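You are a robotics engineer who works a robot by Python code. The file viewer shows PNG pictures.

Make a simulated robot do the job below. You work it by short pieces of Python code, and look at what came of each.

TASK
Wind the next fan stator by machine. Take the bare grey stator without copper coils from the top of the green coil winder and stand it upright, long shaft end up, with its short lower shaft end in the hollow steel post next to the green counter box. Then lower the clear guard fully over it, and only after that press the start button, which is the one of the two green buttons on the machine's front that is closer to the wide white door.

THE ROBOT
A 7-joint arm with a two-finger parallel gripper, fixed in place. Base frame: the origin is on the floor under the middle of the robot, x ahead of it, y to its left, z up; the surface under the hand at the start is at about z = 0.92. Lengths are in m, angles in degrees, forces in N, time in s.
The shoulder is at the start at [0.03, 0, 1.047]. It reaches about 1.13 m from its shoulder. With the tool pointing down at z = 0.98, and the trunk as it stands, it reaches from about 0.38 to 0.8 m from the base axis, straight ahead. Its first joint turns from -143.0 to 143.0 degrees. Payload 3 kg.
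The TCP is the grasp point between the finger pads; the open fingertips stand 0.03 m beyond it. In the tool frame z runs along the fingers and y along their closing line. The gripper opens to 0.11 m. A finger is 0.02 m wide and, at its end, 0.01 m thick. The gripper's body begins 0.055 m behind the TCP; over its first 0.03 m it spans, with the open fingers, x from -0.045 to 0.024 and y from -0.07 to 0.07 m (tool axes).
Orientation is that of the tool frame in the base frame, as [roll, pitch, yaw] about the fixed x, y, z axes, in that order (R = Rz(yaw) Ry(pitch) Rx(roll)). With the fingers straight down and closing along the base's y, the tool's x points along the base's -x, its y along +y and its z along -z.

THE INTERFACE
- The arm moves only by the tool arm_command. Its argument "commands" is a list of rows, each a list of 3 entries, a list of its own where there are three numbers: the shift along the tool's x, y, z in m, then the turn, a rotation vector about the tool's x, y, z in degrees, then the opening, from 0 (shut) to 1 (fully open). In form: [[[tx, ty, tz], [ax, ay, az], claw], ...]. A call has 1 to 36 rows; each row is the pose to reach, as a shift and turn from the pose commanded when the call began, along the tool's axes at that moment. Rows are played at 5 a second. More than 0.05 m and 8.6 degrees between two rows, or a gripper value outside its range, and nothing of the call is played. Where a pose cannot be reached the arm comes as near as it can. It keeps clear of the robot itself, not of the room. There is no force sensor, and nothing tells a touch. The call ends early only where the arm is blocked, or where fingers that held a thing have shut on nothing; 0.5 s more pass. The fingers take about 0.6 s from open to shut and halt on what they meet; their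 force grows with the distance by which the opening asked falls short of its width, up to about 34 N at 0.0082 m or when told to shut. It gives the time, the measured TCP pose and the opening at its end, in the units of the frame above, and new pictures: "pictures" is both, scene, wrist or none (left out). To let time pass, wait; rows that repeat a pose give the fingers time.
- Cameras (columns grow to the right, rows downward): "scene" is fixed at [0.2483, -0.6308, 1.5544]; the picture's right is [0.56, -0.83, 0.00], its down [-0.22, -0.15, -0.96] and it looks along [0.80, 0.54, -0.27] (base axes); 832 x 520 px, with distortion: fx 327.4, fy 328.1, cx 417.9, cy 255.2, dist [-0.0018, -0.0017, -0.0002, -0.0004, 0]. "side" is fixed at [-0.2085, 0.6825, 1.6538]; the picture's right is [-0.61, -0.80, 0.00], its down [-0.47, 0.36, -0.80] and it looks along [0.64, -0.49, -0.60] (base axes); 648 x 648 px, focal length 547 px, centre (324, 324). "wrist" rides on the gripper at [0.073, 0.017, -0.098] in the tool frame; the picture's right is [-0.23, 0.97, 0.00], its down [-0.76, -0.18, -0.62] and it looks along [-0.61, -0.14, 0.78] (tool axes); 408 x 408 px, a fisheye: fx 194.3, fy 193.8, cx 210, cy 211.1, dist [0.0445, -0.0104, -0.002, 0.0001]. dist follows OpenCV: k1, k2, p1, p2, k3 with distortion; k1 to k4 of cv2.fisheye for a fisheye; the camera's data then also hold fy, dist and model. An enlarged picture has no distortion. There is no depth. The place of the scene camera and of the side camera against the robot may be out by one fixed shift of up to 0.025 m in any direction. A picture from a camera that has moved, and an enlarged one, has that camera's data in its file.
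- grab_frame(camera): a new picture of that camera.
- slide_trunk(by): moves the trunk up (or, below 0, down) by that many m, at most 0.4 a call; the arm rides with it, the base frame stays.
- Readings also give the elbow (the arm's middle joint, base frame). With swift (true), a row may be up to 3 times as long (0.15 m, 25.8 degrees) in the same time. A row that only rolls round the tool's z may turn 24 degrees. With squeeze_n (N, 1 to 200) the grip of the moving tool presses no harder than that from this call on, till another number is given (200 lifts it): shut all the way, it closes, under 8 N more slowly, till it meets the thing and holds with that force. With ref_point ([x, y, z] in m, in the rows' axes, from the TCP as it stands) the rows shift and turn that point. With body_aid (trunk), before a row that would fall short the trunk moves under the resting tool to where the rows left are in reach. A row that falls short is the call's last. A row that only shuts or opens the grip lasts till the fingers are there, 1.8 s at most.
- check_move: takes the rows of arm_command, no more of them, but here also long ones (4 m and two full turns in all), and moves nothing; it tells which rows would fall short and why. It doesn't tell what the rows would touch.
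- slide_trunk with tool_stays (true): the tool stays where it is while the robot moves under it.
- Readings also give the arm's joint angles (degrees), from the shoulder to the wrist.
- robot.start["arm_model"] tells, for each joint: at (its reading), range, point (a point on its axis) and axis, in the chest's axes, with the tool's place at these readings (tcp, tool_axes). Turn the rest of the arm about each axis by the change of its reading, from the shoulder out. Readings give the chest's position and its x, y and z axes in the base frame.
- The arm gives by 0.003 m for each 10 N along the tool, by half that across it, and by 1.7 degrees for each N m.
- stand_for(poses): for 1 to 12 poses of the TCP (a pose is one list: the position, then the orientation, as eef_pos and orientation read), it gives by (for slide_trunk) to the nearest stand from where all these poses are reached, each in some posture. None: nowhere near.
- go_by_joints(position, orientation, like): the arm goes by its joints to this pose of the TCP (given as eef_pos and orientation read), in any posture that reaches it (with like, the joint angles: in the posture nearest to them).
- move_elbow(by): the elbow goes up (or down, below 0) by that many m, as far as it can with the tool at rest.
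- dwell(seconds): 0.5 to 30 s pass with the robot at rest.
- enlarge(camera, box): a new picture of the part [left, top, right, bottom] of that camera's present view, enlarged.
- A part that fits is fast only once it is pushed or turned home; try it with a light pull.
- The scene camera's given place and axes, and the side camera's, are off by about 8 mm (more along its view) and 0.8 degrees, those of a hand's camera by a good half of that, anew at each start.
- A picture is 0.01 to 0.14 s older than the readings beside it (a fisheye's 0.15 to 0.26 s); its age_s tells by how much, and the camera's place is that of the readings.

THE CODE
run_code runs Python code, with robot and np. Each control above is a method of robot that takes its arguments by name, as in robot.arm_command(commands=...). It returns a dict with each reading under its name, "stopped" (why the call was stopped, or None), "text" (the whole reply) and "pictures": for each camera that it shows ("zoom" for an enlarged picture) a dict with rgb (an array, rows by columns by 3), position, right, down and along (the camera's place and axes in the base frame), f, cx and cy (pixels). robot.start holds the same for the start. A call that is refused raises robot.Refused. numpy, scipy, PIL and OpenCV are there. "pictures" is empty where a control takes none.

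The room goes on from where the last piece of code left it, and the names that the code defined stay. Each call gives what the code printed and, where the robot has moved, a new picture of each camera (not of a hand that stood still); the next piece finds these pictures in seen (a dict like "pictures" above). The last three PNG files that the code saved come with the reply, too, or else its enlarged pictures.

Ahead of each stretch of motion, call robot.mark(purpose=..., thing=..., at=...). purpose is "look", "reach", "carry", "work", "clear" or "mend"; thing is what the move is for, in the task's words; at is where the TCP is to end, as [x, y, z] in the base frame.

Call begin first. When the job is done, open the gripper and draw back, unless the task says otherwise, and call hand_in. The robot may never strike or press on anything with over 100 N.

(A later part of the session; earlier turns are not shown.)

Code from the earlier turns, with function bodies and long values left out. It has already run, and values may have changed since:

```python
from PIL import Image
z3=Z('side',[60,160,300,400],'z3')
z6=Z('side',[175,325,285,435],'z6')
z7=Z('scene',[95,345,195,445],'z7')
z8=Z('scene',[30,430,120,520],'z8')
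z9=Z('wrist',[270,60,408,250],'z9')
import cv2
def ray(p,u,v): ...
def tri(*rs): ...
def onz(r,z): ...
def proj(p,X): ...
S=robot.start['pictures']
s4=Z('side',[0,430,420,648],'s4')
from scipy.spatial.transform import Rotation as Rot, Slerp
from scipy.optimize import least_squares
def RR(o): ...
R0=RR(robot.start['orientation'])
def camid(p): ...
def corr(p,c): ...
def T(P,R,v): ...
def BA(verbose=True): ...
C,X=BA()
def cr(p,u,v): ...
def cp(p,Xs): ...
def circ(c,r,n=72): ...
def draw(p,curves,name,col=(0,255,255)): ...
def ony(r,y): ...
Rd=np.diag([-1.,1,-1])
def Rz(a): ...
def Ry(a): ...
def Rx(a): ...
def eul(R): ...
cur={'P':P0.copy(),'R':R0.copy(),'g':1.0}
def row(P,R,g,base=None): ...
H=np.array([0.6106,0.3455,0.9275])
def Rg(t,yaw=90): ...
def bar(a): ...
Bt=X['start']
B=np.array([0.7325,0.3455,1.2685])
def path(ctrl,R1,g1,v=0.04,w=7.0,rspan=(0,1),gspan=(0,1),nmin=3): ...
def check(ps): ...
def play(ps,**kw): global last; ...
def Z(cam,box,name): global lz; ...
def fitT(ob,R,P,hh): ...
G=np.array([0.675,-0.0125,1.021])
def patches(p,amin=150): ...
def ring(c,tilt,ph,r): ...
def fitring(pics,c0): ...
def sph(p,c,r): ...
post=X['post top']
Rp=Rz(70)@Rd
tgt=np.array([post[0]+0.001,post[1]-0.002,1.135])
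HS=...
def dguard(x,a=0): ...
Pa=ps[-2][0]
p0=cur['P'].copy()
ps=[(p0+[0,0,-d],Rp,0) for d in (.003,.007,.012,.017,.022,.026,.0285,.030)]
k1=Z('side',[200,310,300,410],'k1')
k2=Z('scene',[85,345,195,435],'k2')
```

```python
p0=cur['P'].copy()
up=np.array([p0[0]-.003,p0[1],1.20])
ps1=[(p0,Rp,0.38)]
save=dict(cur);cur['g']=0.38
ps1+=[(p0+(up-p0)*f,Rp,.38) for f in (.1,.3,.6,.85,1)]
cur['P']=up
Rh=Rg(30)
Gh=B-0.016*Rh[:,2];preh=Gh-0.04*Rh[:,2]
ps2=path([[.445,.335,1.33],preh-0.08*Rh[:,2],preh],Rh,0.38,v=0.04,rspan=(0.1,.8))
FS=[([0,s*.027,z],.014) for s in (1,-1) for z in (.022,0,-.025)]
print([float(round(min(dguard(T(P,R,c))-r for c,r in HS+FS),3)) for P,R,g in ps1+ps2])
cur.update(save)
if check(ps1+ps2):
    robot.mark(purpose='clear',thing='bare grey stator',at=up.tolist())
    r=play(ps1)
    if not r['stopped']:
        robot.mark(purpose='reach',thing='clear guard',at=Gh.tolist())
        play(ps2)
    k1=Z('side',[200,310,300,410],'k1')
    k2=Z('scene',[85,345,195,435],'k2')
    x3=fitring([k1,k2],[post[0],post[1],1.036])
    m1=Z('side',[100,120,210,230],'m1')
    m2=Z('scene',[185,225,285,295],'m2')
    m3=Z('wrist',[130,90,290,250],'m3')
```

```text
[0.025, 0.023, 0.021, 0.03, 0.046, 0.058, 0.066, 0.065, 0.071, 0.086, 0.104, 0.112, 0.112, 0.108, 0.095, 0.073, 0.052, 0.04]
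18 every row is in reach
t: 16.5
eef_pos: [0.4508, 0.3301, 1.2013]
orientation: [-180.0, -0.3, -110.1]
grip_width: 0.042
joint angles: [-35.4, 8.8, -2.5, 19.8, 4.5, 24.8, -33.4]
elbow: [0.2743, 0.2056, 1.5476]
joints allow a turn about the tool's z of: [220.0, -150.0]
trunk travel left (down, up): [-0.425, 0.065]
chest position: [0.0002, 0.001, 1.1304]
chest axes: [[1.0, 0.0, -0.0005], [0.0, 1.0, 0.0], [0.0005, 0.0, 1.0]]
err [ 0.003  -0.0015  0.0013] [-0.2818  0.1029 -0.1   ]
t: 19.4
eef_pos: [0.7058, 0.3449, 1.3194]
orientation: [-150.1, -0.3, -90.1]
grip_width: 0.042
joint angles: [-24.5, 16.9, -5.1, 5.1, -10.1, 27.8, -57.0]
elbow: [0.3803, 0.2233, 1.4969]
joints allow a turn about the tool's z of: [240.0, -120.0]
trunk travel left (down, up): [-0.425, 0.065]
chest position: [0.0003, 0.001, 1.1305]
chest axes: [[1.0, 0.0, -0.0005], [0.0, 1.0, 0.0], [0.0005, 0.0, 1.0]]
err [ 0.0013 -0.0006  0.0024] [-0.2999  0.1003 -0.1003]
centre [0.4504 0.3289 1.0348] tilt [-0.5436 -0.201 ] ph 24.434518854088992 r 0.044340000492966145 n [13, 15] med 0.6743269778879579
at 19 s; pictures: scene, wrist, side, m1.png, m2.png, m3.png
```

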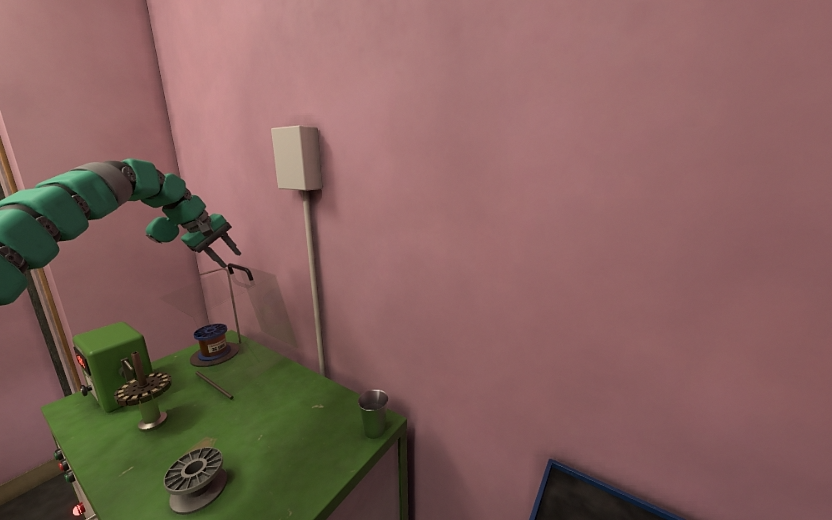

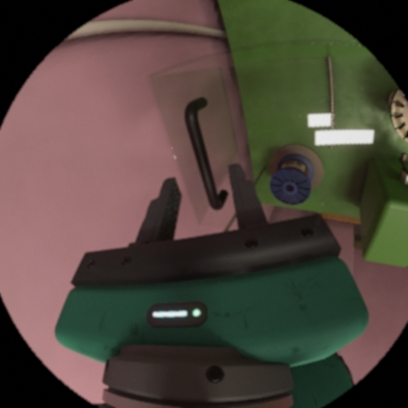

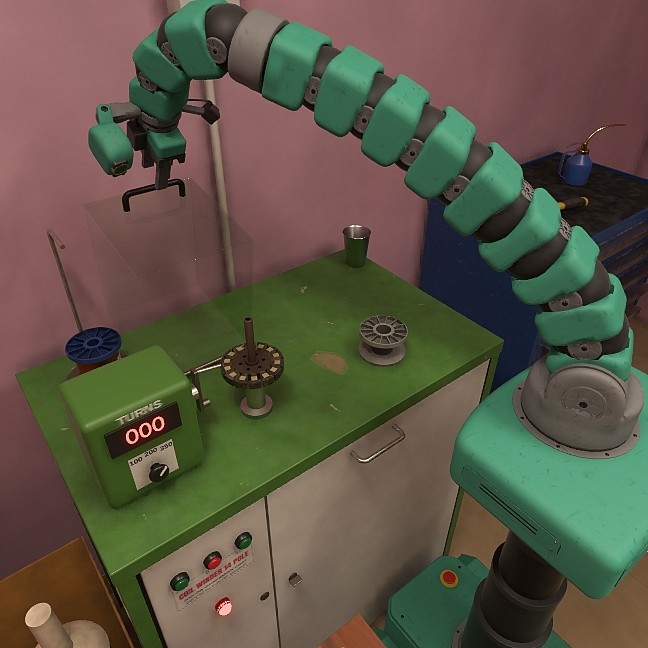

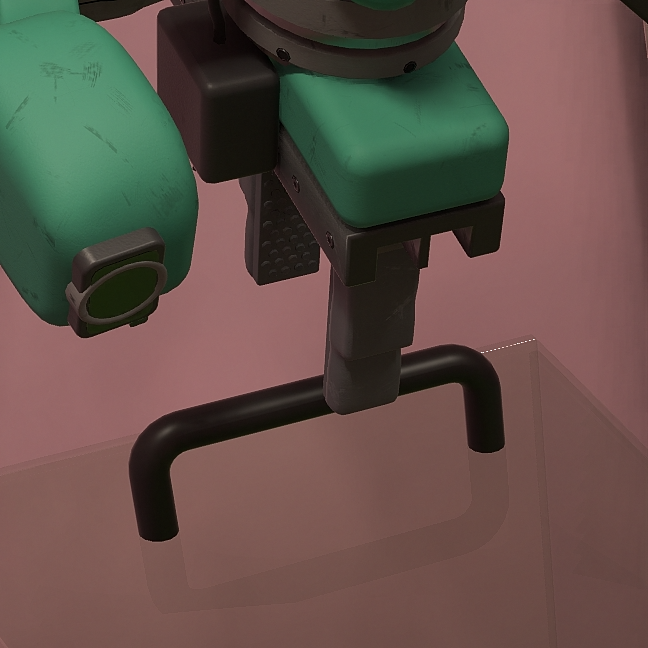

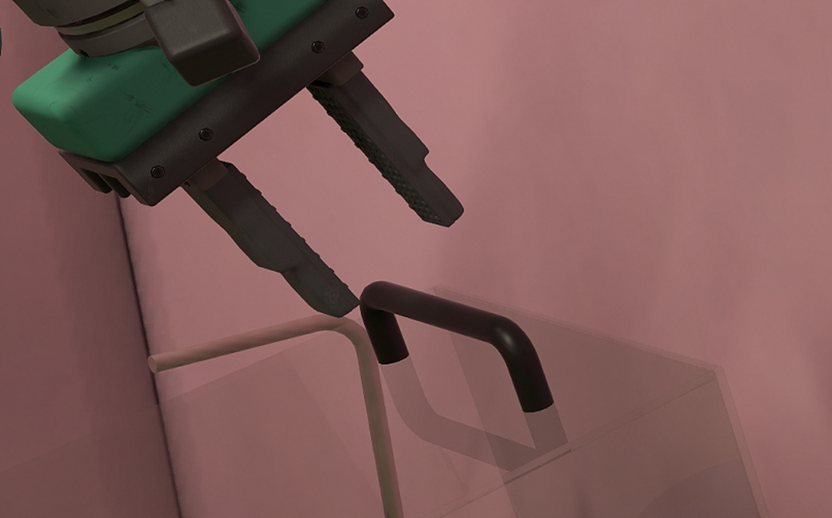

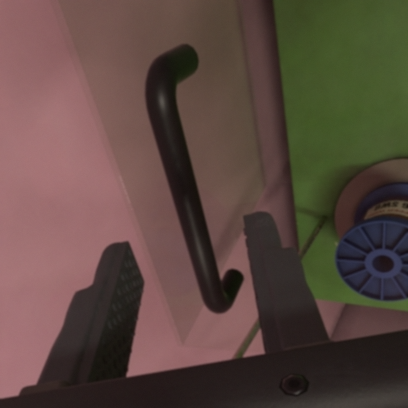

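```python
cu=[np.array([B+[0,-.045,0],B+[0,.045,0]])]
Pc=cur['P']+[0,0,.003]
for s in (1,-1): cu.append(np.array([T(Pc,Rh,v) for v in ([.01,s*.021,0],[.01,s*.021,.03],[-.01,s*.021,.03],[-.01,s*.021,0])]))
draw(m1,cu,'m1');draw(m2,cu,'m2')
def gbox(a):
    c=[]
    f=lambda x,y,z:H+Ry(79.1-a)@np.array([x,y-H[1],z])
    for y in (.2445,.4585): c.append(np.array([f(0,y,0),f(-.279,y,0),f(-.279,y,.237),f(0,y,.237),f(0,y,0)]))
    for x,z in ((0,0),(-.279,0),(-.279,.237),(0,.237)): c.append(np.array([f(x,.2445,z),f(x,.4585,z)]))
    return c
draw(z3,gbox(0),'a');
print(bar(79.1),bar(80.6))
```

```text
[0.2988 0.3455 1.1117] [0.2941 0.3455 1.1035]
at 19 s; pictures: m1.png, m2.png, a.png
```

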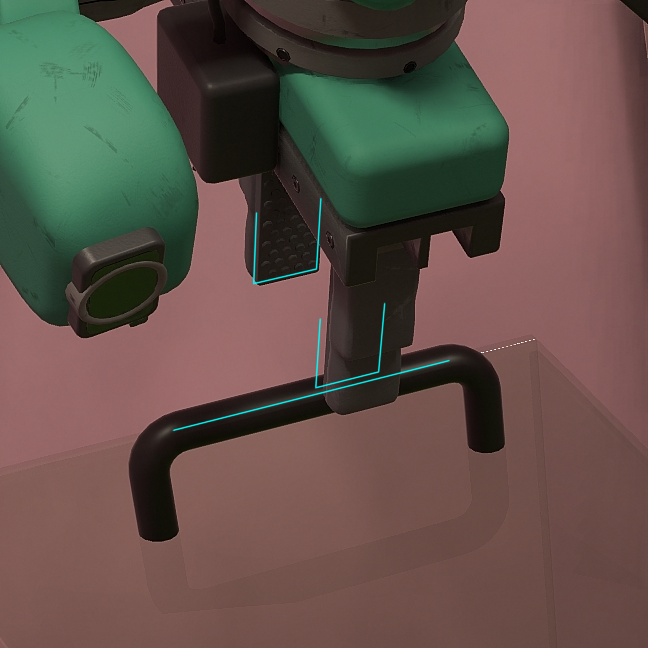

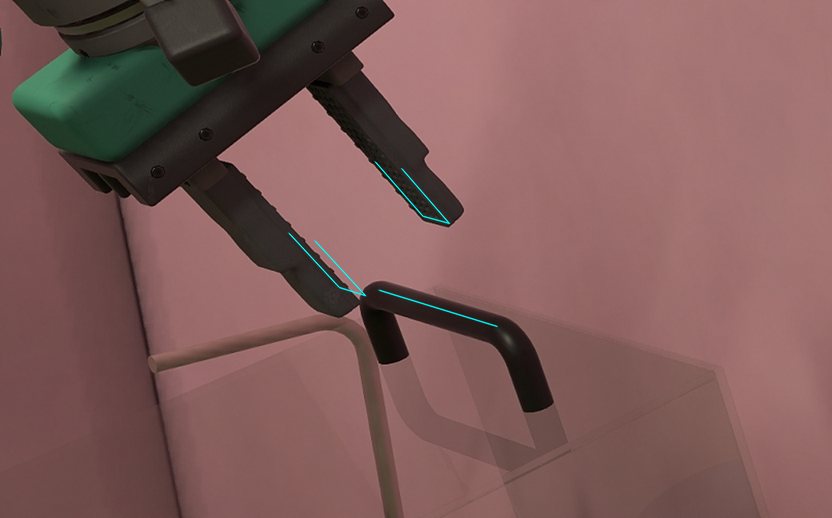

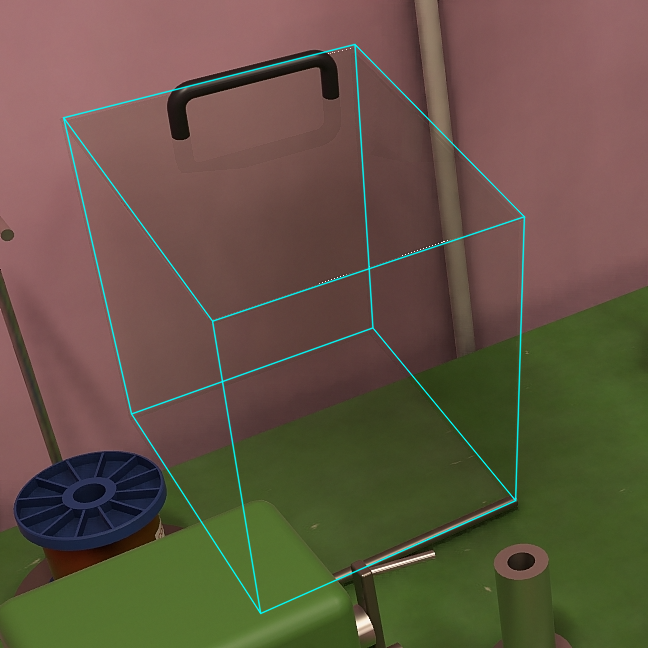

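```python
off=np.array([0.0005,0,-0.002])
Gh2=Gh+off
ps=path([Gh2],Rh,0.30,v=0.02,nmin=4)+[(Gh2,Rh,0.0)]
robot.mark(purpose='reach',thing='clear guard',at=Gh2.tolist())
play(ps,squeeze_n=15)
m1=Z('side',[100,130,210,240],'m1')
m2=Z('scene',[185,230,285,300],'m2')
m3=Z('wrist',[130,90,290,250],'m3')
```

```text
t: 21.7
eef_pos: [0.7254, 0.3447, 1.2829]
orientation: [-150.0, -0.1, -89.9]
grip_width: 0.0114
joint angles: [-23.8, 17.8, -5.1, 5.5, -10.2, 26.2, -57.1]
elbow: [0.398, 0.2236, 1.4748]
joints allow a turn about the tool's z of: [240.0, -120.0]
trunk travel left (down, up): [-0.425, 0.065]
chest position: [0.0006, 0.0011, 1.1305]
chest axes: [[1.0, 0.0, -0.0008], [0.0, 1.0, -0.0001], [0.0008, 0.0001, 1.0]]
err [ 0.0004 -0.0008  0.0025] [-0.1    -0.0001  0.1   ]
at 22 s; pictures: scene, wrist, side, m1.png, m2.png, m3.png
```

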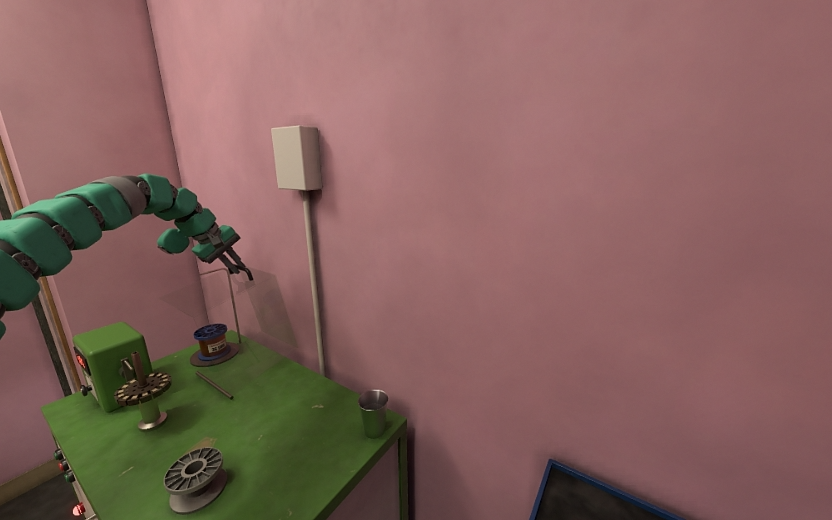

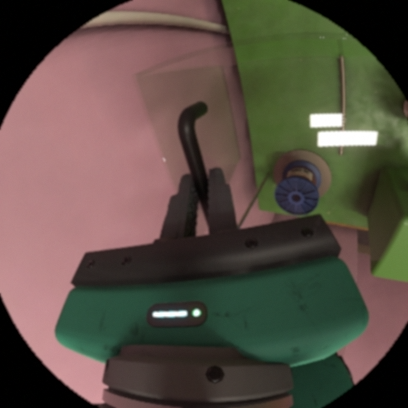

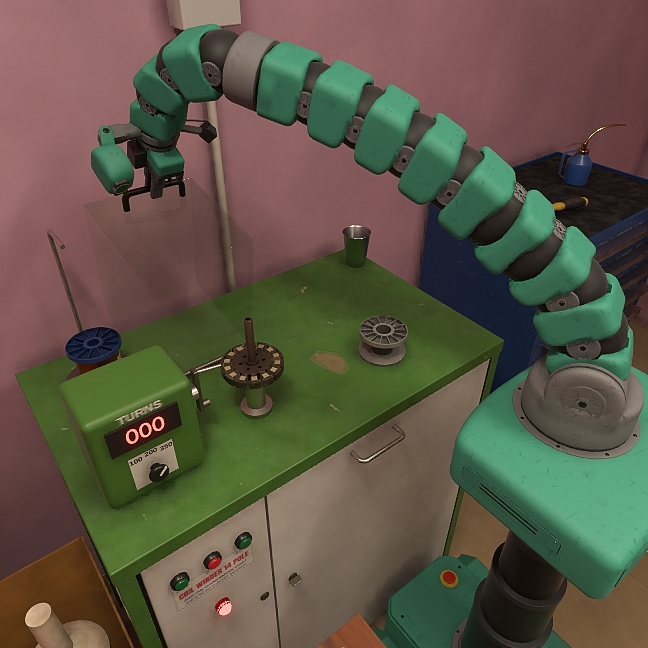

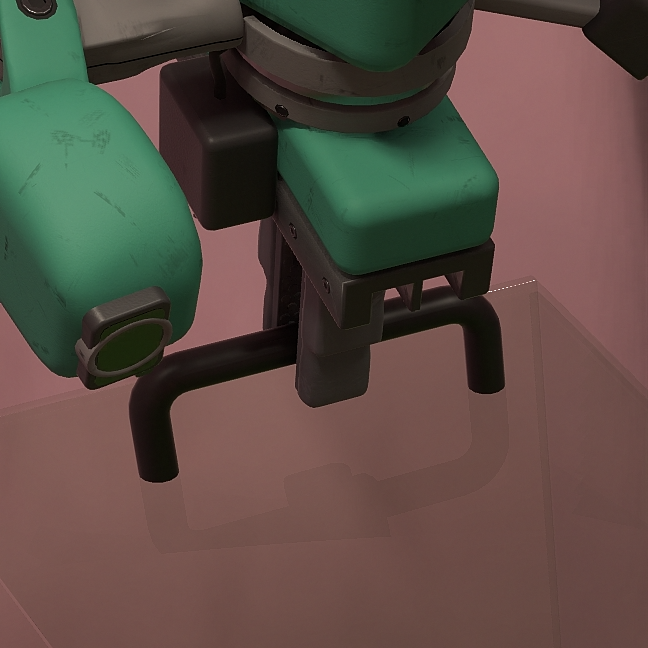

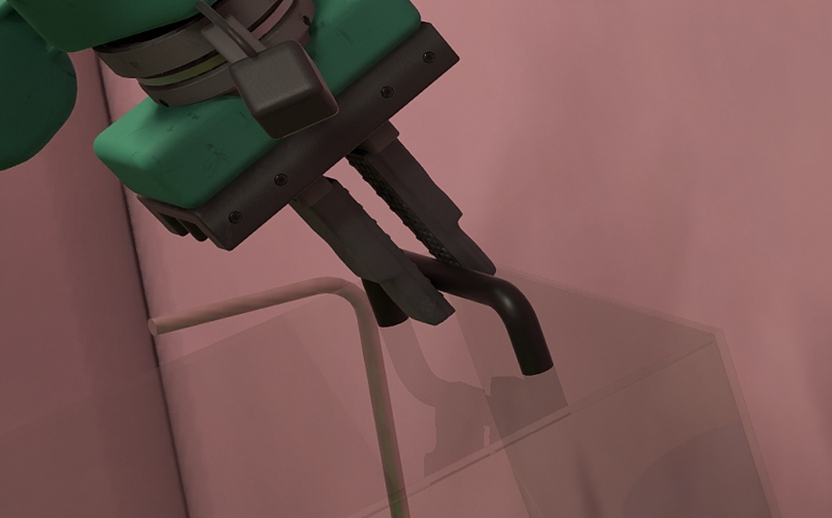

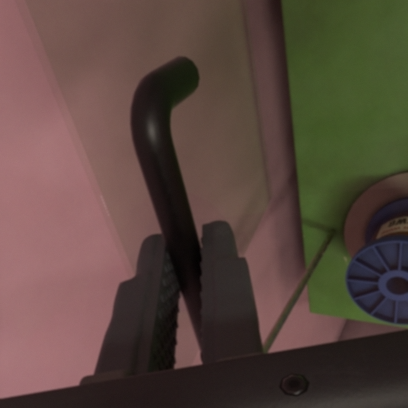

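```python
def gp(a):
    R=Rg(30+38*a/80);return (bar(a)-0.016*R[:,2]+off,R,0.0)
angs=[1,3,6]+list(np.arange(9.5,70,3.5))+[72,74.5,76.5,78,79]
ps=[gp(a) for a in angs]
if check(ps):
    robot.mark(purpose='work',thing='clear guard',at=ps[-1][0].tolist())
    play(ps)
    n1=Z('side',[170,250,380,490],'n1')
    n2=Z('scene',[40,320,260,490],'n2')
    n3=Z('wrist',[130,90,290,250],'n3')
```

```text
26 every row is in reach
t: 27.4
eef_pos: [0.2831, 0.3441, 1.1181]
orientation: [-112.4, 0.0, -90.1]
grip_width: 0.0115
joint angles: [-90.3, 9.6, -26.1, 36.7, -39.4, 9.4, 59.8]
elbow: [-0.1015, 0.295, 1.3703]
joints allow a turn about the tool's z of: [130.0, -250.0]
trunk travel left (down, up): [-0.425, 0.065]
chest position: [-0.0014, -0.0005, 1.1296]
chest axes: [[1.0, 0.0, 0.0004], [0.0, 1.0, 0.0], [-0.0004, 0.0, 1.0]]
err [-0.0017 -0.0014  0.0018] [-0.0001 -0.075  -0.1   ]
at 27 s; pictures: scene, wrist, side, n1.png, n2.png, n3.png
```

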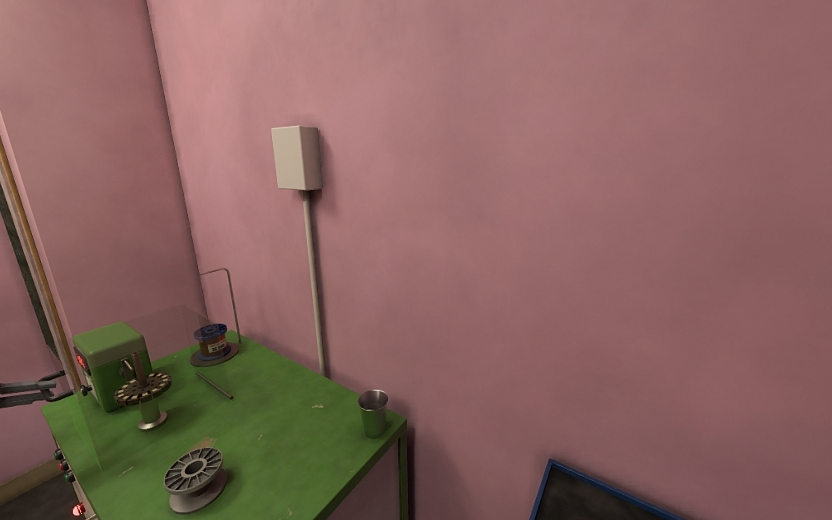

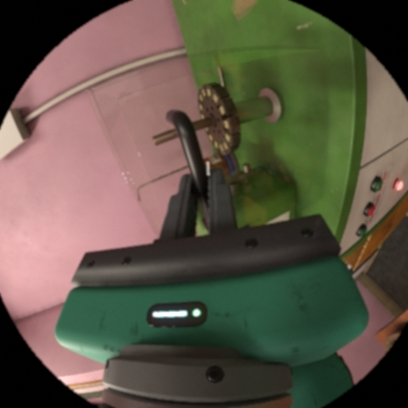

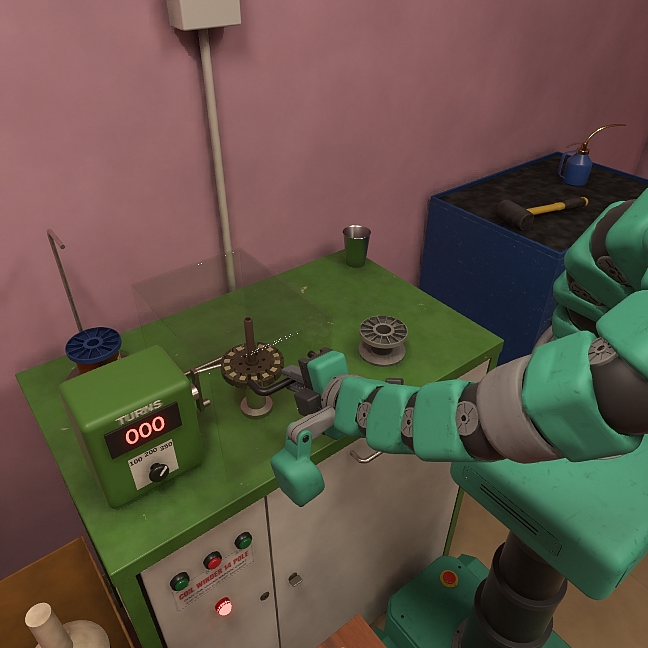

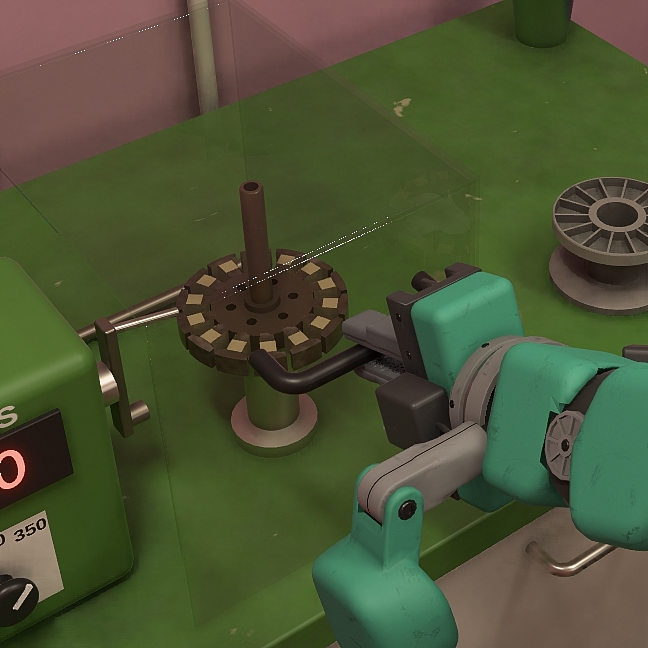

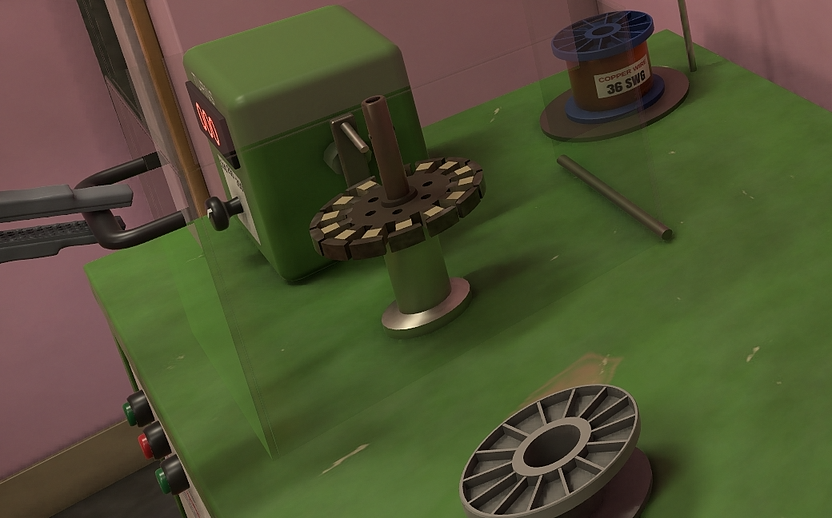

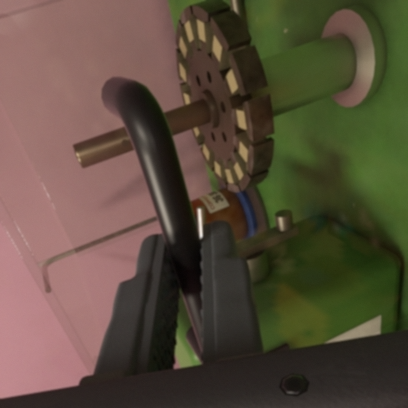

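```python
print('handle L foot',tri(cr(n1,262,356),cr(n2,158,160)),'R foot',tri(cr(n1,420,277),cr(n2,186,218)))
for a in (78,79,80): print(a,H+Ry(-a)@(X['handle L foot']-H),H+Ry(-a)@(X['handle R foot']-H))
print('lip R',ony(cr(n2,273,461),.2445),'lip L',ony(cr(n1,195,628),.4585))
def enh(p,name,k=5):
    im=cv2.GaussianBlur(p['rgb'].astype(np.float32),(0,0),1);bl=cv2.GaussianBlur(im,(0,0),15)
    q=dict(p);q['rgb']=np.clip(bl*1.2+(im-bl)*k,0,255).astype(np.uint8);Image.fromarray(q['rgb']).save(name+'.png');return q
o1=enh(Z('scene',[20,290,260,490],'o1'),'o1')
o2=enh(Z('wrist',[260,20,400,200],'o2'),'o2')
o3=enh(Z('side',[120,235,390,500],'o3'),'o3')
```

```text
handle L foot (array([0.3357, 0.3941, 1.1098]), [0.0028, 0.0028]) R foot (array([0.3325, 0.2864, 1.1113]), [0.0001, 0.0001])
78 [0.3358 0.4006 1.1163] [0.3361 0.2905 1.1164]
79 [0.3326 0.4006 1.1115] [0.3328 0.2905 1.1116]
80 [0.3294 0.4006 1.1066] [0.3297 0.2905 1.1067]
lip R [0.3311 0.2445 0.9265] lip L [0.3316 0.4585 0.924 ]
at 27 s; pictures: o1.png, o2.png, o3.png
```

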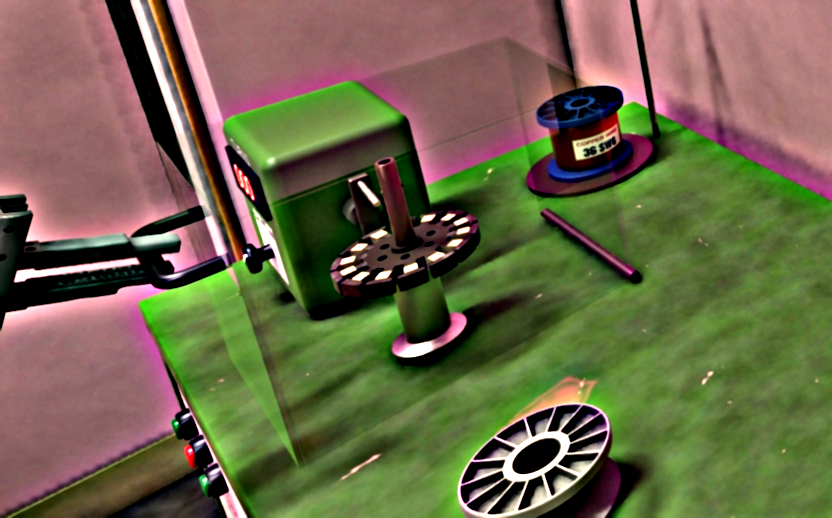

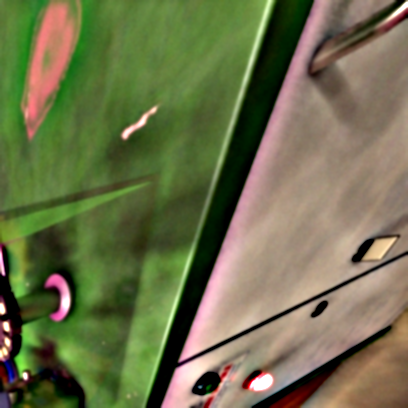

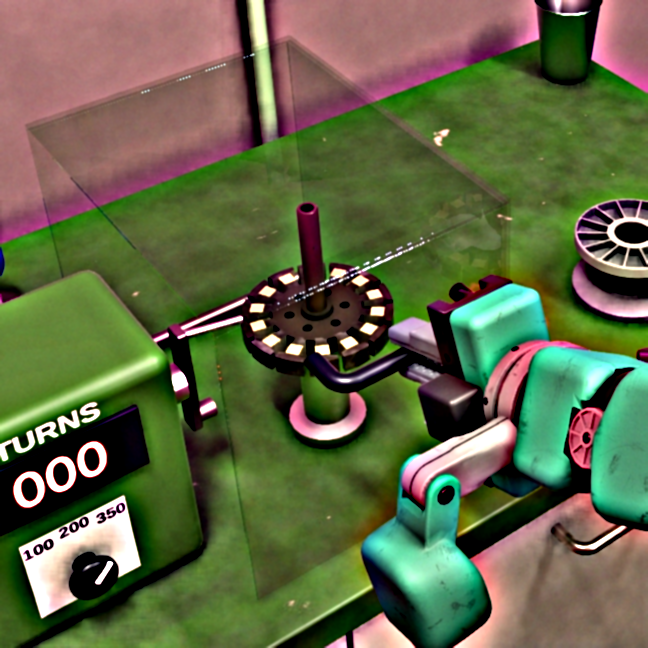

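```python
q0=Z('scene',[30,360,130,480],'q0')
ps=[gp(a) for a in (79.3,79.6,79.8)]
robot.mark(purpose='work',thing='clear guard',at=ps[-1][0].tolist())
play(ps)
q1=Z('scene',[30,360,130,480],'q1')
Image.fromarray(np.hstack([enh(q0,'q0',3)['rgb'][:,200:650],enh(q1,'q1',3)['rgb'][:,200:650]])).save('q2.png')
```

```text
t: 28.1
eef_pos: [0.284, 0.3442, 1.116]
orientation: [-111.9, 0.0, -90.4]
grip_width: 0.0115
joint angles: [-90.6, 9.9, -25.7, 36.6, -40.6, 9.8, 61.5]
elbow: [-0.1014, 0.2946, 1.3701]
joints allow a turn about the tool's z of: [120.0, -250.0]
trunk travel left (down, up): [-0.425, 0.065]
chest position: [0.0003, -0.0005, 1.1315]
chest axes: [[1.0, 0.0, 0.0], [0.0, 1.0, 0.0001], [0.0, -0.0001, 1.0]]
err [ 0.0017 -0.0013  0.0041] [-0.0007 -0.195  -0.4   ]
at 28 s; pictures: scene, wrist, side, q0.png, q1.png, q2.png
```

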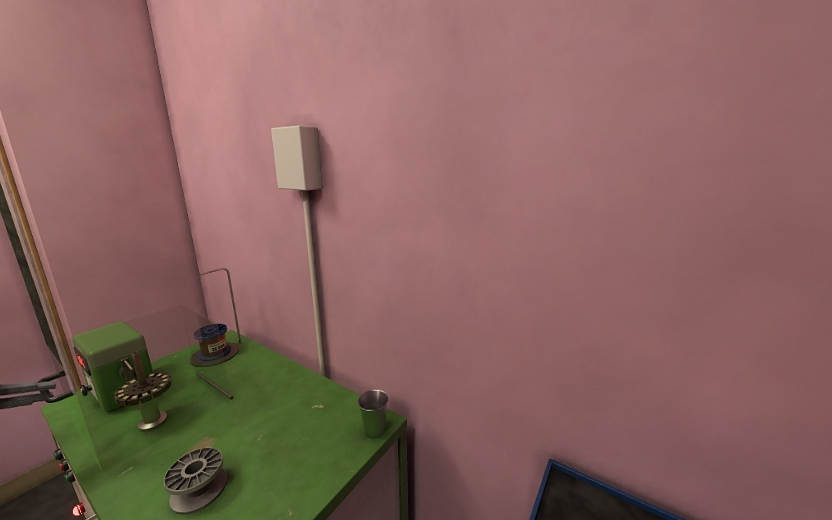

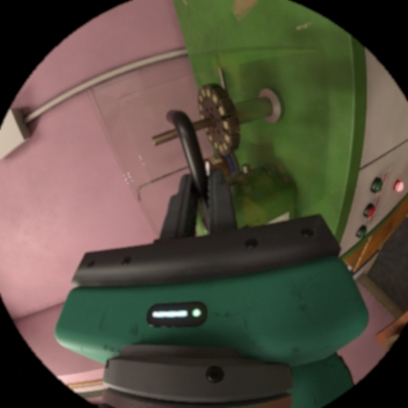

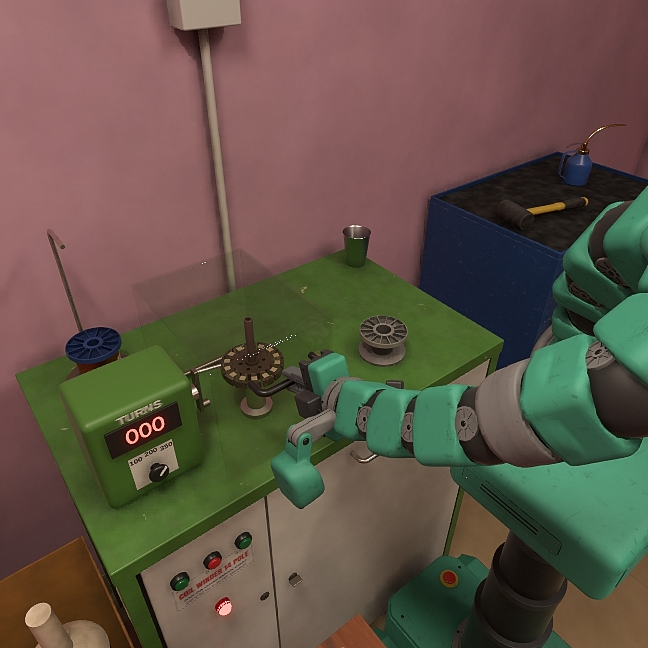

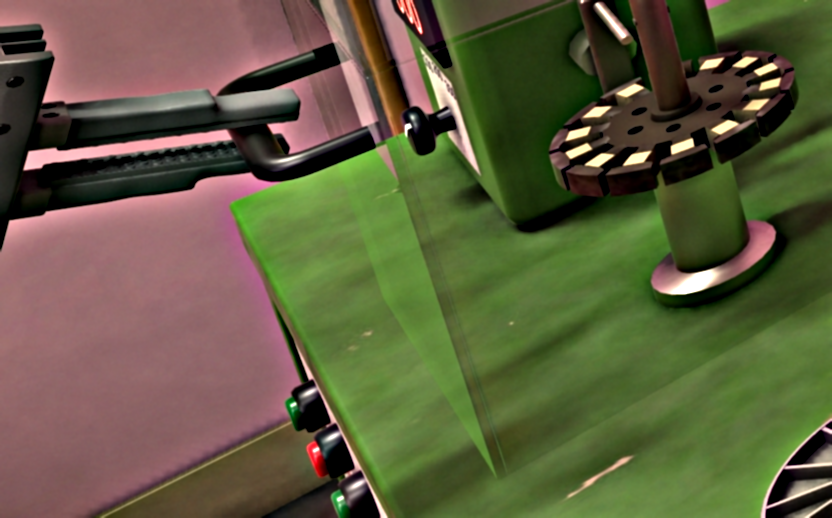

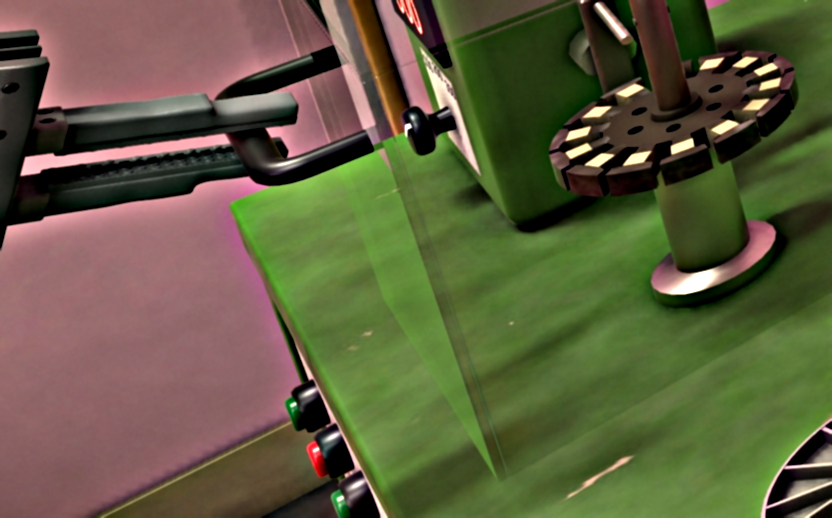

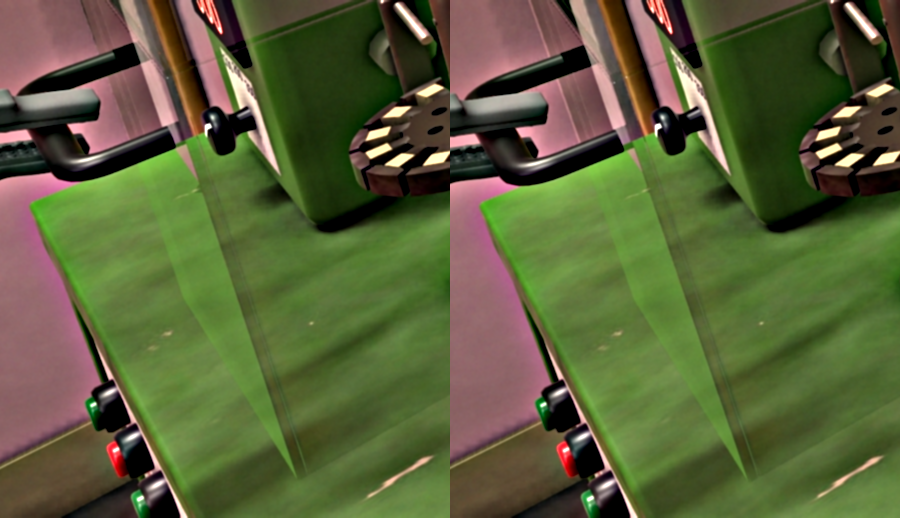

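```python
def wcam(P,R):
    p=dict(S['wrist']);M=R@R0.T
    for k in ('right','down','along'): p[k]=M@p[k]
    p['position']=T(P,R,[.073,.017,-.098]);return p
wc=wcam(np.array([.4508,.3268,1.136]),Rp)
for uv,z in [((341,67),.776),((372,55),.776),((368,208),.776),((405,100),.776),((380,176),.79),((398,176),.80),((398,155),.79),((398,200),.79),((402,187),.85),((338,52),0.05)]:
    print(uv,onz(ray(wc,*uv),z))
for uv in [(173,63),(180,0),(330,3)]: print('z9',onz(cr(z9,*uv),.776))
print('box',[onz(cr(s4,128,477),z) for z in (.3,.5,.6)])
Image.fromarray(seen['wrist']['rgb']).resize((1020,1020),Image.LANCZOS).save('u0.png')
u1=Z('wrist',[345,165,408,245],'u1')
print(cp(u1,X['start']),cp(u1,X['stop']),cp(u1,X['jog']))
u2=Z('side',[215,510,275,570],'u2')
tt=np.linspace(0,2*np.pi,40)
draw(u2,[Bt+np.c_[0*tt,.011*np.cos(tt),.011*np.sin(tt)],Bt+np.c_[0*tt+.007,.015*np.cos(tt),.015*np.sin(tt)]],'u2');
print('table edge',onz(cr(s4,171,537),.92),onz(cr(s4,640,254),.92))
```

```text
(341, 67) [0.1124 0.3716 0.776 ]
(372, 55) [-0.0029  0.37    0.776 ]
(368, 208) [0.111 0.874 0.776]
(405, 100) [-0.1     0.5298  0.776 ]
(380, 176) [0.0615 0.7367 0.79  ]
(398, 176) [-0.0177  0.7711  0.8   ]
(398, 155) [-0.0271  0.6938  0.79  ]
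(398, 200) [-0.0364  0.9085  0.79  ]
(402, 187) [0.0089 0.7703 0.85  ]
(338, 52) [-0.3809  0.4465  0.05  ]
z9 [0.0929 0.376  0.776 ]
z9 [0.0159 0.3746 0.776 ]
z9 [0.0941 0.7058 0.776 ]
box [array([0.8691, 0.6801, 0.3   ]), array([0.7108, 0.6791, 0.5   ]), array([0.6317, 0.6786, 0.6   ])]
[190.0756 144.7201] [138.7235 239.0486] [ 97.6187 312.9362]
table edge [0.2942 0.6654 0.92  ] [0.2991 0.0628 0.92  ]
at 28 s; pictures: u0.png, u1.png, u2.png
```

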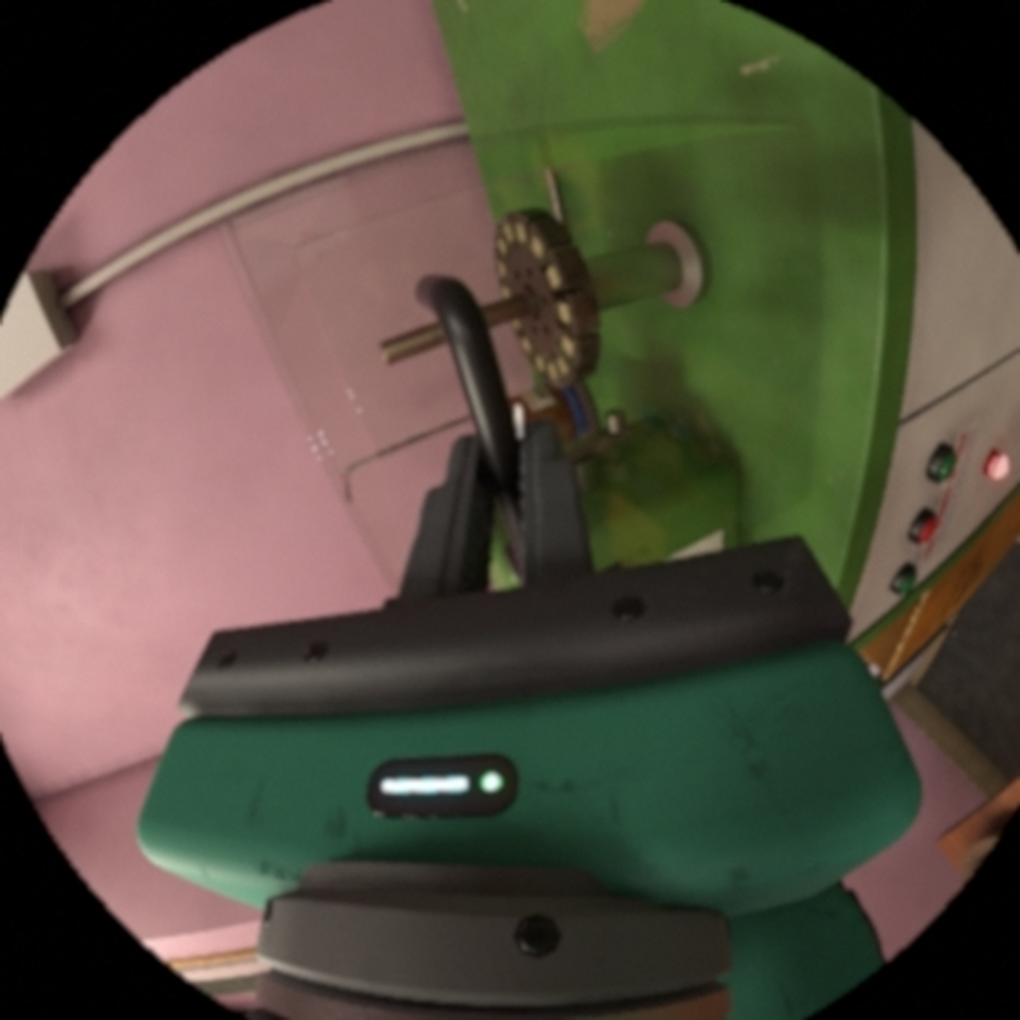

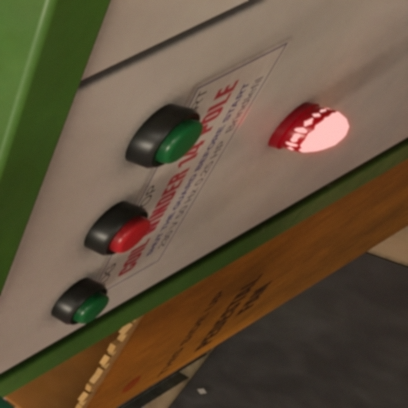

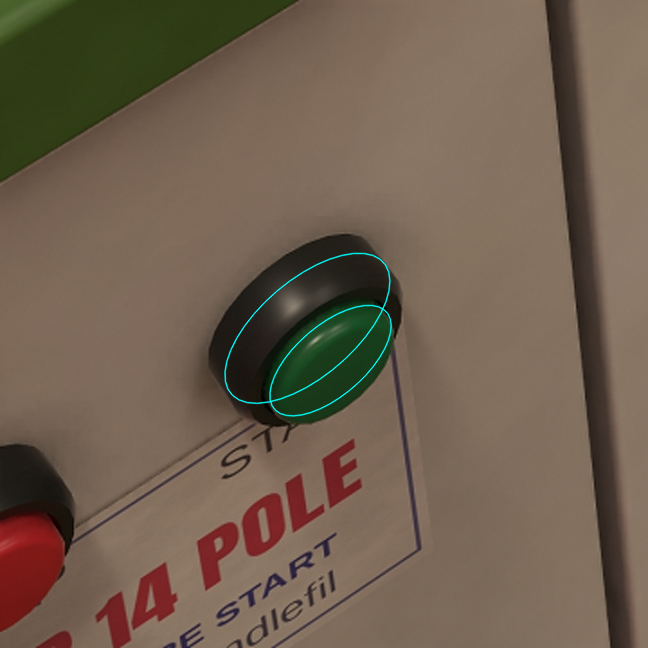

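```python
AM=robot.start['arm_model'];ch=np.array([0,0.001,1.1304])
def FK(q):
    Rm=np.eye(3);t=np.zeros(3);pts=[]
    for i in range(7):
        p=np.array(AM['point'][i]);a=np.array(AM['axis'][i]);pts.append(Rm@p+t+ch)
        Ri=Rot.from_rotvec(a*np.radians(q[i]-AM['at'][i])).as_matrix()
        t=t+Rm@(p-Ri@p);Rm=Rm@Ri
    return Rm@np.array(AM['tcp'])+t+ch,Rm@np.array(AM['tool_axes']).T,np.array(pts)
lo,hi=np.array(AM['range']).T
def IK(P,R,q0):
    def f(q):
        p,r,_=FK(q);return np.r_[(p-P)*1000,Rot.from_matrix(r@R.T).as_rotvec(degrees=True)*3,(q-q0)*.03*np.array([1,3,2,4,1,3,1])]
    return least_squares(f,np.clip(q0,lo+.01,hi-.01),bounds=(lo,hi)).x
q=np.array(last['joint angles']);print(FK(q)[0],last['eef_pos'])
print(tri(cr(u2,334,368),cr(z8,366,277)))
Bt=np.array([0.2865,0.461,0.8062])
Rb=Rx(20)@Rg(58)
tip=np.array([0,-.008,.029])
def bp(d): return Bt+[d,0,0.0]-Rb@tip
p0=cur['P'].copy();Rc=cur['R'].copy();save=dict(cur)
back=p0-0.032*Rc[:,2]+[0,.008,0]
ps1=[(p0+[0,0,.002],Rc,.3)]+[(p0+(back-p0)*f,Rc,.3) for f in (.25,.65,1)]
cur.update(P=back,g=.3)
ps2=path([[.222,.42,1.11],[.218,.455,.9],bp(-.022)],Rb,0.0,v=0.035,rspan=(.1,.7),gspan=(.2,.6))
cur.update(save)
def dbox(x,lo,hi): return np.linalg.norm(np.maximum(0,np.maximum(np.array(lo)-x,x-np.array(hi))))
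for P,R,g in ps1+ps2:
    q=IK(P,R,q);p,_,pt=FK(q)
    sp=[(T(P,R,c),r) for c,r in HS+[([0,s*(g*.055+.005),z],.011) for s in (1,-1) for z in (.022,0,-.025)]]+[(x,.075) for x in pt[3:6]]
    print(P,np.round(q),round(np.linalg.norm(p-P),4),'wood %.3f winder %.3f guard %.3f handle %.3f'%(min(dbox(x,[-.5,.37,0],[.11,.9,.78])-r for x,r in sp),min(dbox(x,[.294,-.22,.88],[.83,.67,.92])-r for x,r in sp),min(dguard(x,79.4)-r for x,r in sp),min(dbox(x,[.292,.284,1.103],[.33,.407,1.116])-r for x,r in sp)),pt[5])
check(ps1+ps2+[(bp(.008),Rb,0)])
```

```text
[0.2288 0.2438 1.3252] [0.284, 0.3442, 1.116]
(array([0.2875, 0.4615, 0.807 ]), [0.0005, 0.0005])
[0.2823 0.3455 1.1139] [-71.  20. -32.  29. -44.  13.  79.] 0.0 wood 0.277 winder 0.155 guard 0.007 handle -0.001 [0.1016 0.3456 1.1873]
[0.2748 0.3475 1.1149] [-73.  20. -31.  29. -44.  13.  78.] 0.0 wood 0.278 winder 0.156 guard 0.014 handle -0.000 [0.0942 0.3475 1.1883]
[0.263  0.3507 1.1197] [-76.  20. -30.  29. -43.  14.  77.] 0.0 wood 0.281 winder 0.162 guard 0.026 handle 0.004 [0.0823 0.3507 1.1931]
[0.2526 0.3535 1.1239] [-79.  19. -28.  29. -42.  14.  75.] 0.0 wood 0.285 winder 0.167 guard 0.036 handle 0.011 [0.072  0.3535 1.1973]
[0.2483 0.363  1.1214] [-80.  19. -27.  29. -43.  15.  73.] 0.0 wood 0.282 winder 0.165 guard 0.041 handle 0.012 [0.0676 0.363  1.1948]
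[0.2403 0.3809 1.1131] [-81.  20. -25.  27. -43.  17.  70.] 0.0 wood 0.274 winder 0.159 guard 0.049 handle 0.014 [0.0596 0.3809 1.1865]
[0.2308 0.4036 1.0927] [-81.  20. -24.  26. -44.  18.  71.] 0.0 wood 0.261 winder 0.142 guard 0.058 handle 0.021 [0.0519 0.3993 1.1702]
[0.2247 0.4199 1.0659] [-80.  21. -24.  25. -45.  19.  73.] 0.0 wood 0.238 winder 0.122 guard 0.065 handle 0.040 [0.0479 0.4106 1.1477]
[0.2213 0.4308 1.0359] [-79.  22. -25.  24. -46.  19.  78.] 0.0 wood 0.211 winder 0.100 guard 0.070 handle 0.070 [0.0468 0.4162 1.1216]
[0.22   0.4376 1.0046] [-76.  23. -26.  23. -48.  19.  83.] 0.0 wood 0.182 winder 0.077 guard 0.074 handle 0.083 [0.0478 0.4177 1.0939]
[0.2199 0.4426 0.9729] [-73.  25. -27.  22. -51.  19.  88.] 0.0 wood 0.152 winder 0.058 guard 0.076 handle 0.090 [0.0501 0.4171 1.0654]
[0.2207 0.447  0.9411] [-70.  26. -29.  21. -54.  19.  93.] 0.0 wood 0.123 winder 0.043 guard 0.076 handle 0.104 [0.0535 0.4158 1.0365]
[0.2226 0.4509 0.9093] [-67.  27. -29.  20. -59.  20.  97.] 0.0 wood 0.094 winder 0.039 guard 0.077 handle 0.124 [0.0572 0.4156 1.0065]
[0.2256 0.4541 0.8775] [-65.  29. -28.  19. -64.  21.  97.] 0.0 wood 0.063 winder 0.037 guard 0.086 handle 0.147 [0.0603 0.4188 0.9747]
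[0.2299 0.4565 0.8458] [-64.  31. -26.  18. -69.  22.  96.] 0.0 wood 0.035 winder 0.048 guard 0.102 handle 0.172 [0.0646 0.4212 0.943 ]
[0.2336 0.4576 0.8248] [-63.  32. -25.  17. -73.  23.  95.] 0.0 wood 0.019 winder 0.062 guard 0.100 handle 0.189 [0.0683 0.4223 0.922 ]
[0.2357 0.4581 0.8143] [-63.  33. -24.  16. -75.  23.  94.] 0.0 wood 0.013 winder 0.060 guard 0.099 handle 0.197 [0.0703 0.4228 0.9115]
18 every row is in reach
at 28 s; pictures: scene, wrist, side
```

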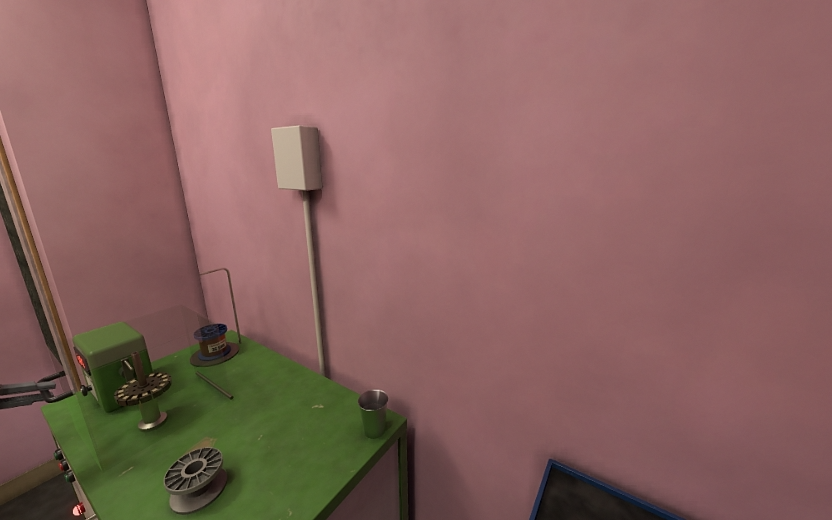

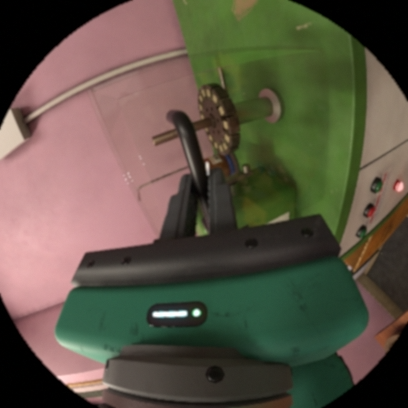

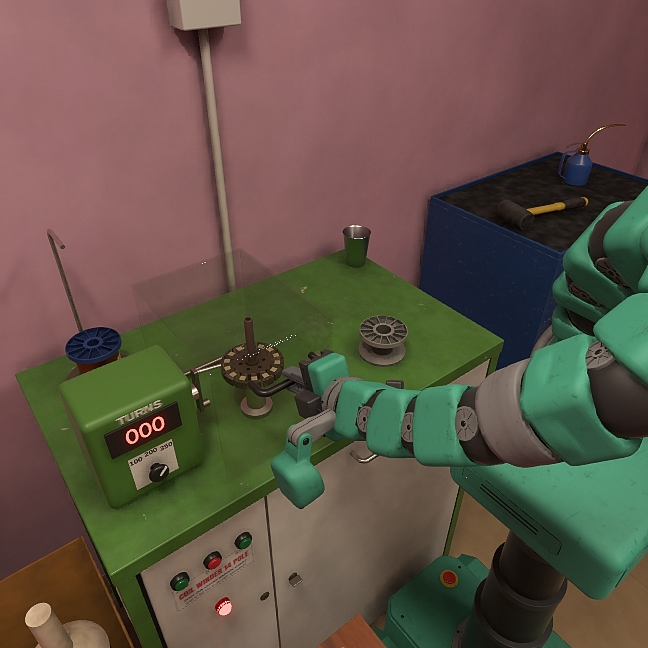

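```python
Bt=np.array([0.287,0.4612,0.8065])
Rb=Rx(17)@Rg(53)
def bp(d): return Bt+[d,0,0.0]-Rb@tip
cur.update(P=back,g=.3)
ps2=path([[.222,.42,1.11],[.220,.455,.9],bp(-.018)],Rb,0.0,v=0.035,rspan=(.1,.8),gspan=(.2,.6))
cur.update(save)
ok=True
for P,R,g in ps2:
    sp=[(T(P,R,c),r) for c,r in HS+[([0,s*(g*.055+.005),z],.011) for s in (1,-1) for z in (.022,0,-.025)]]
    c=(min(dbox(x,[-.5,.37,0],[.11,.9,.78])-r for x,r in sp),min(dbox(x,[.294,-.22,.88],[.83,.67,.92])-r for x,r in sp),min(dbox(x,[.292,.284,1.103],[.33,.407,1.116])-r for x,r in sp))
    print(np.round(c,3),end=' ');ok&=min(c)>0.01
if ok and check(ps1+ps2+[(bp(.008),Rb,0)]):
    robot.mark(purpose='clear',thing='clear guard',at=back.tolist())
    r=play(ps1)
    if not r['stopped']:
        robot.mark(purpose='reach',thing='start button',at=bp(0).tolist())
        play(ps2)
    q3=enh(Z('scene',[30,360,130,480],'q3'),'q3',3)
    u2=Z('side',[205,495,295,585],'u2')
    u3=Z('scene',[20,440,110,520],'u3')
```

```text
[0.282 0.165 0.012] [0.274 0.159 0.014] [0.261 0.142 0.021] [0.24  0.122 0.039] [0.213 0.1   0.07 ] [0.185 0.077 0.079] [0.157 0.058 0.086] [0.129 0.042 0.098] [0.101 0.037 0.115] [0.073 0.035 0.136] [0.046 0.046 0.161] [0.03  0.05  0.178] [0.024 0.048 0.186] 18 every row is in reach
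t: 29.9
eef_pos: [0.2534, 0.354, 1.1257]
orientation: [-111.9, -0.2, -90.0]
grip_width: 0.0328
joint angles: [-94.7, 9.1, -21.5, 35.9, -43.7, 12.7, 61.1]
elbow: [-0.1104, 0.2898, 1.3941]
joints allow a turn about the tool's z of: [150.0, -240.0]
trunk travel left (down, up): [-0.425, 0.065]
chest position: [0.0003, -0.0003, 1.1312]
chest axes: [[1.0, 0.0, -0.0001], [0.0, 1.0, -0.0001], [0.0001, 0.0001, 1.0]]
err [0.0008 0.0005 0.0018] [-0.2    -0.195   0.0003]
t: 33.0
eef_pos: [0.239, 0.457, 0.8174]
orientation: [-126.8, 16.6, -89.9]
grip_width: 0.0
joint angles: [-70.8, 23.3, -30.5, 27.3, -63.4, 11.8, 110.6]
elbow: [-0.0465, 0.3938, 1.1716]
joints allow a turn about the tool's z of: [70.0, -290.0]
trunk travel left (down, up): [-0.425, 0.065]
chest position: [-0.0004, 0.0003, 1.1308]
chest axes: [[1.0, 0.0, -0.0001], [0.0, 1.0, -0.0001], [0.0001, 0.0001, 1.0]]
err [-0.002  -0.001   0.0003] [-0.3998 -0.1918  0.0422]
at 33 s; pictures: scene, wrist, side, q3.png, u2.png, u3.png
```

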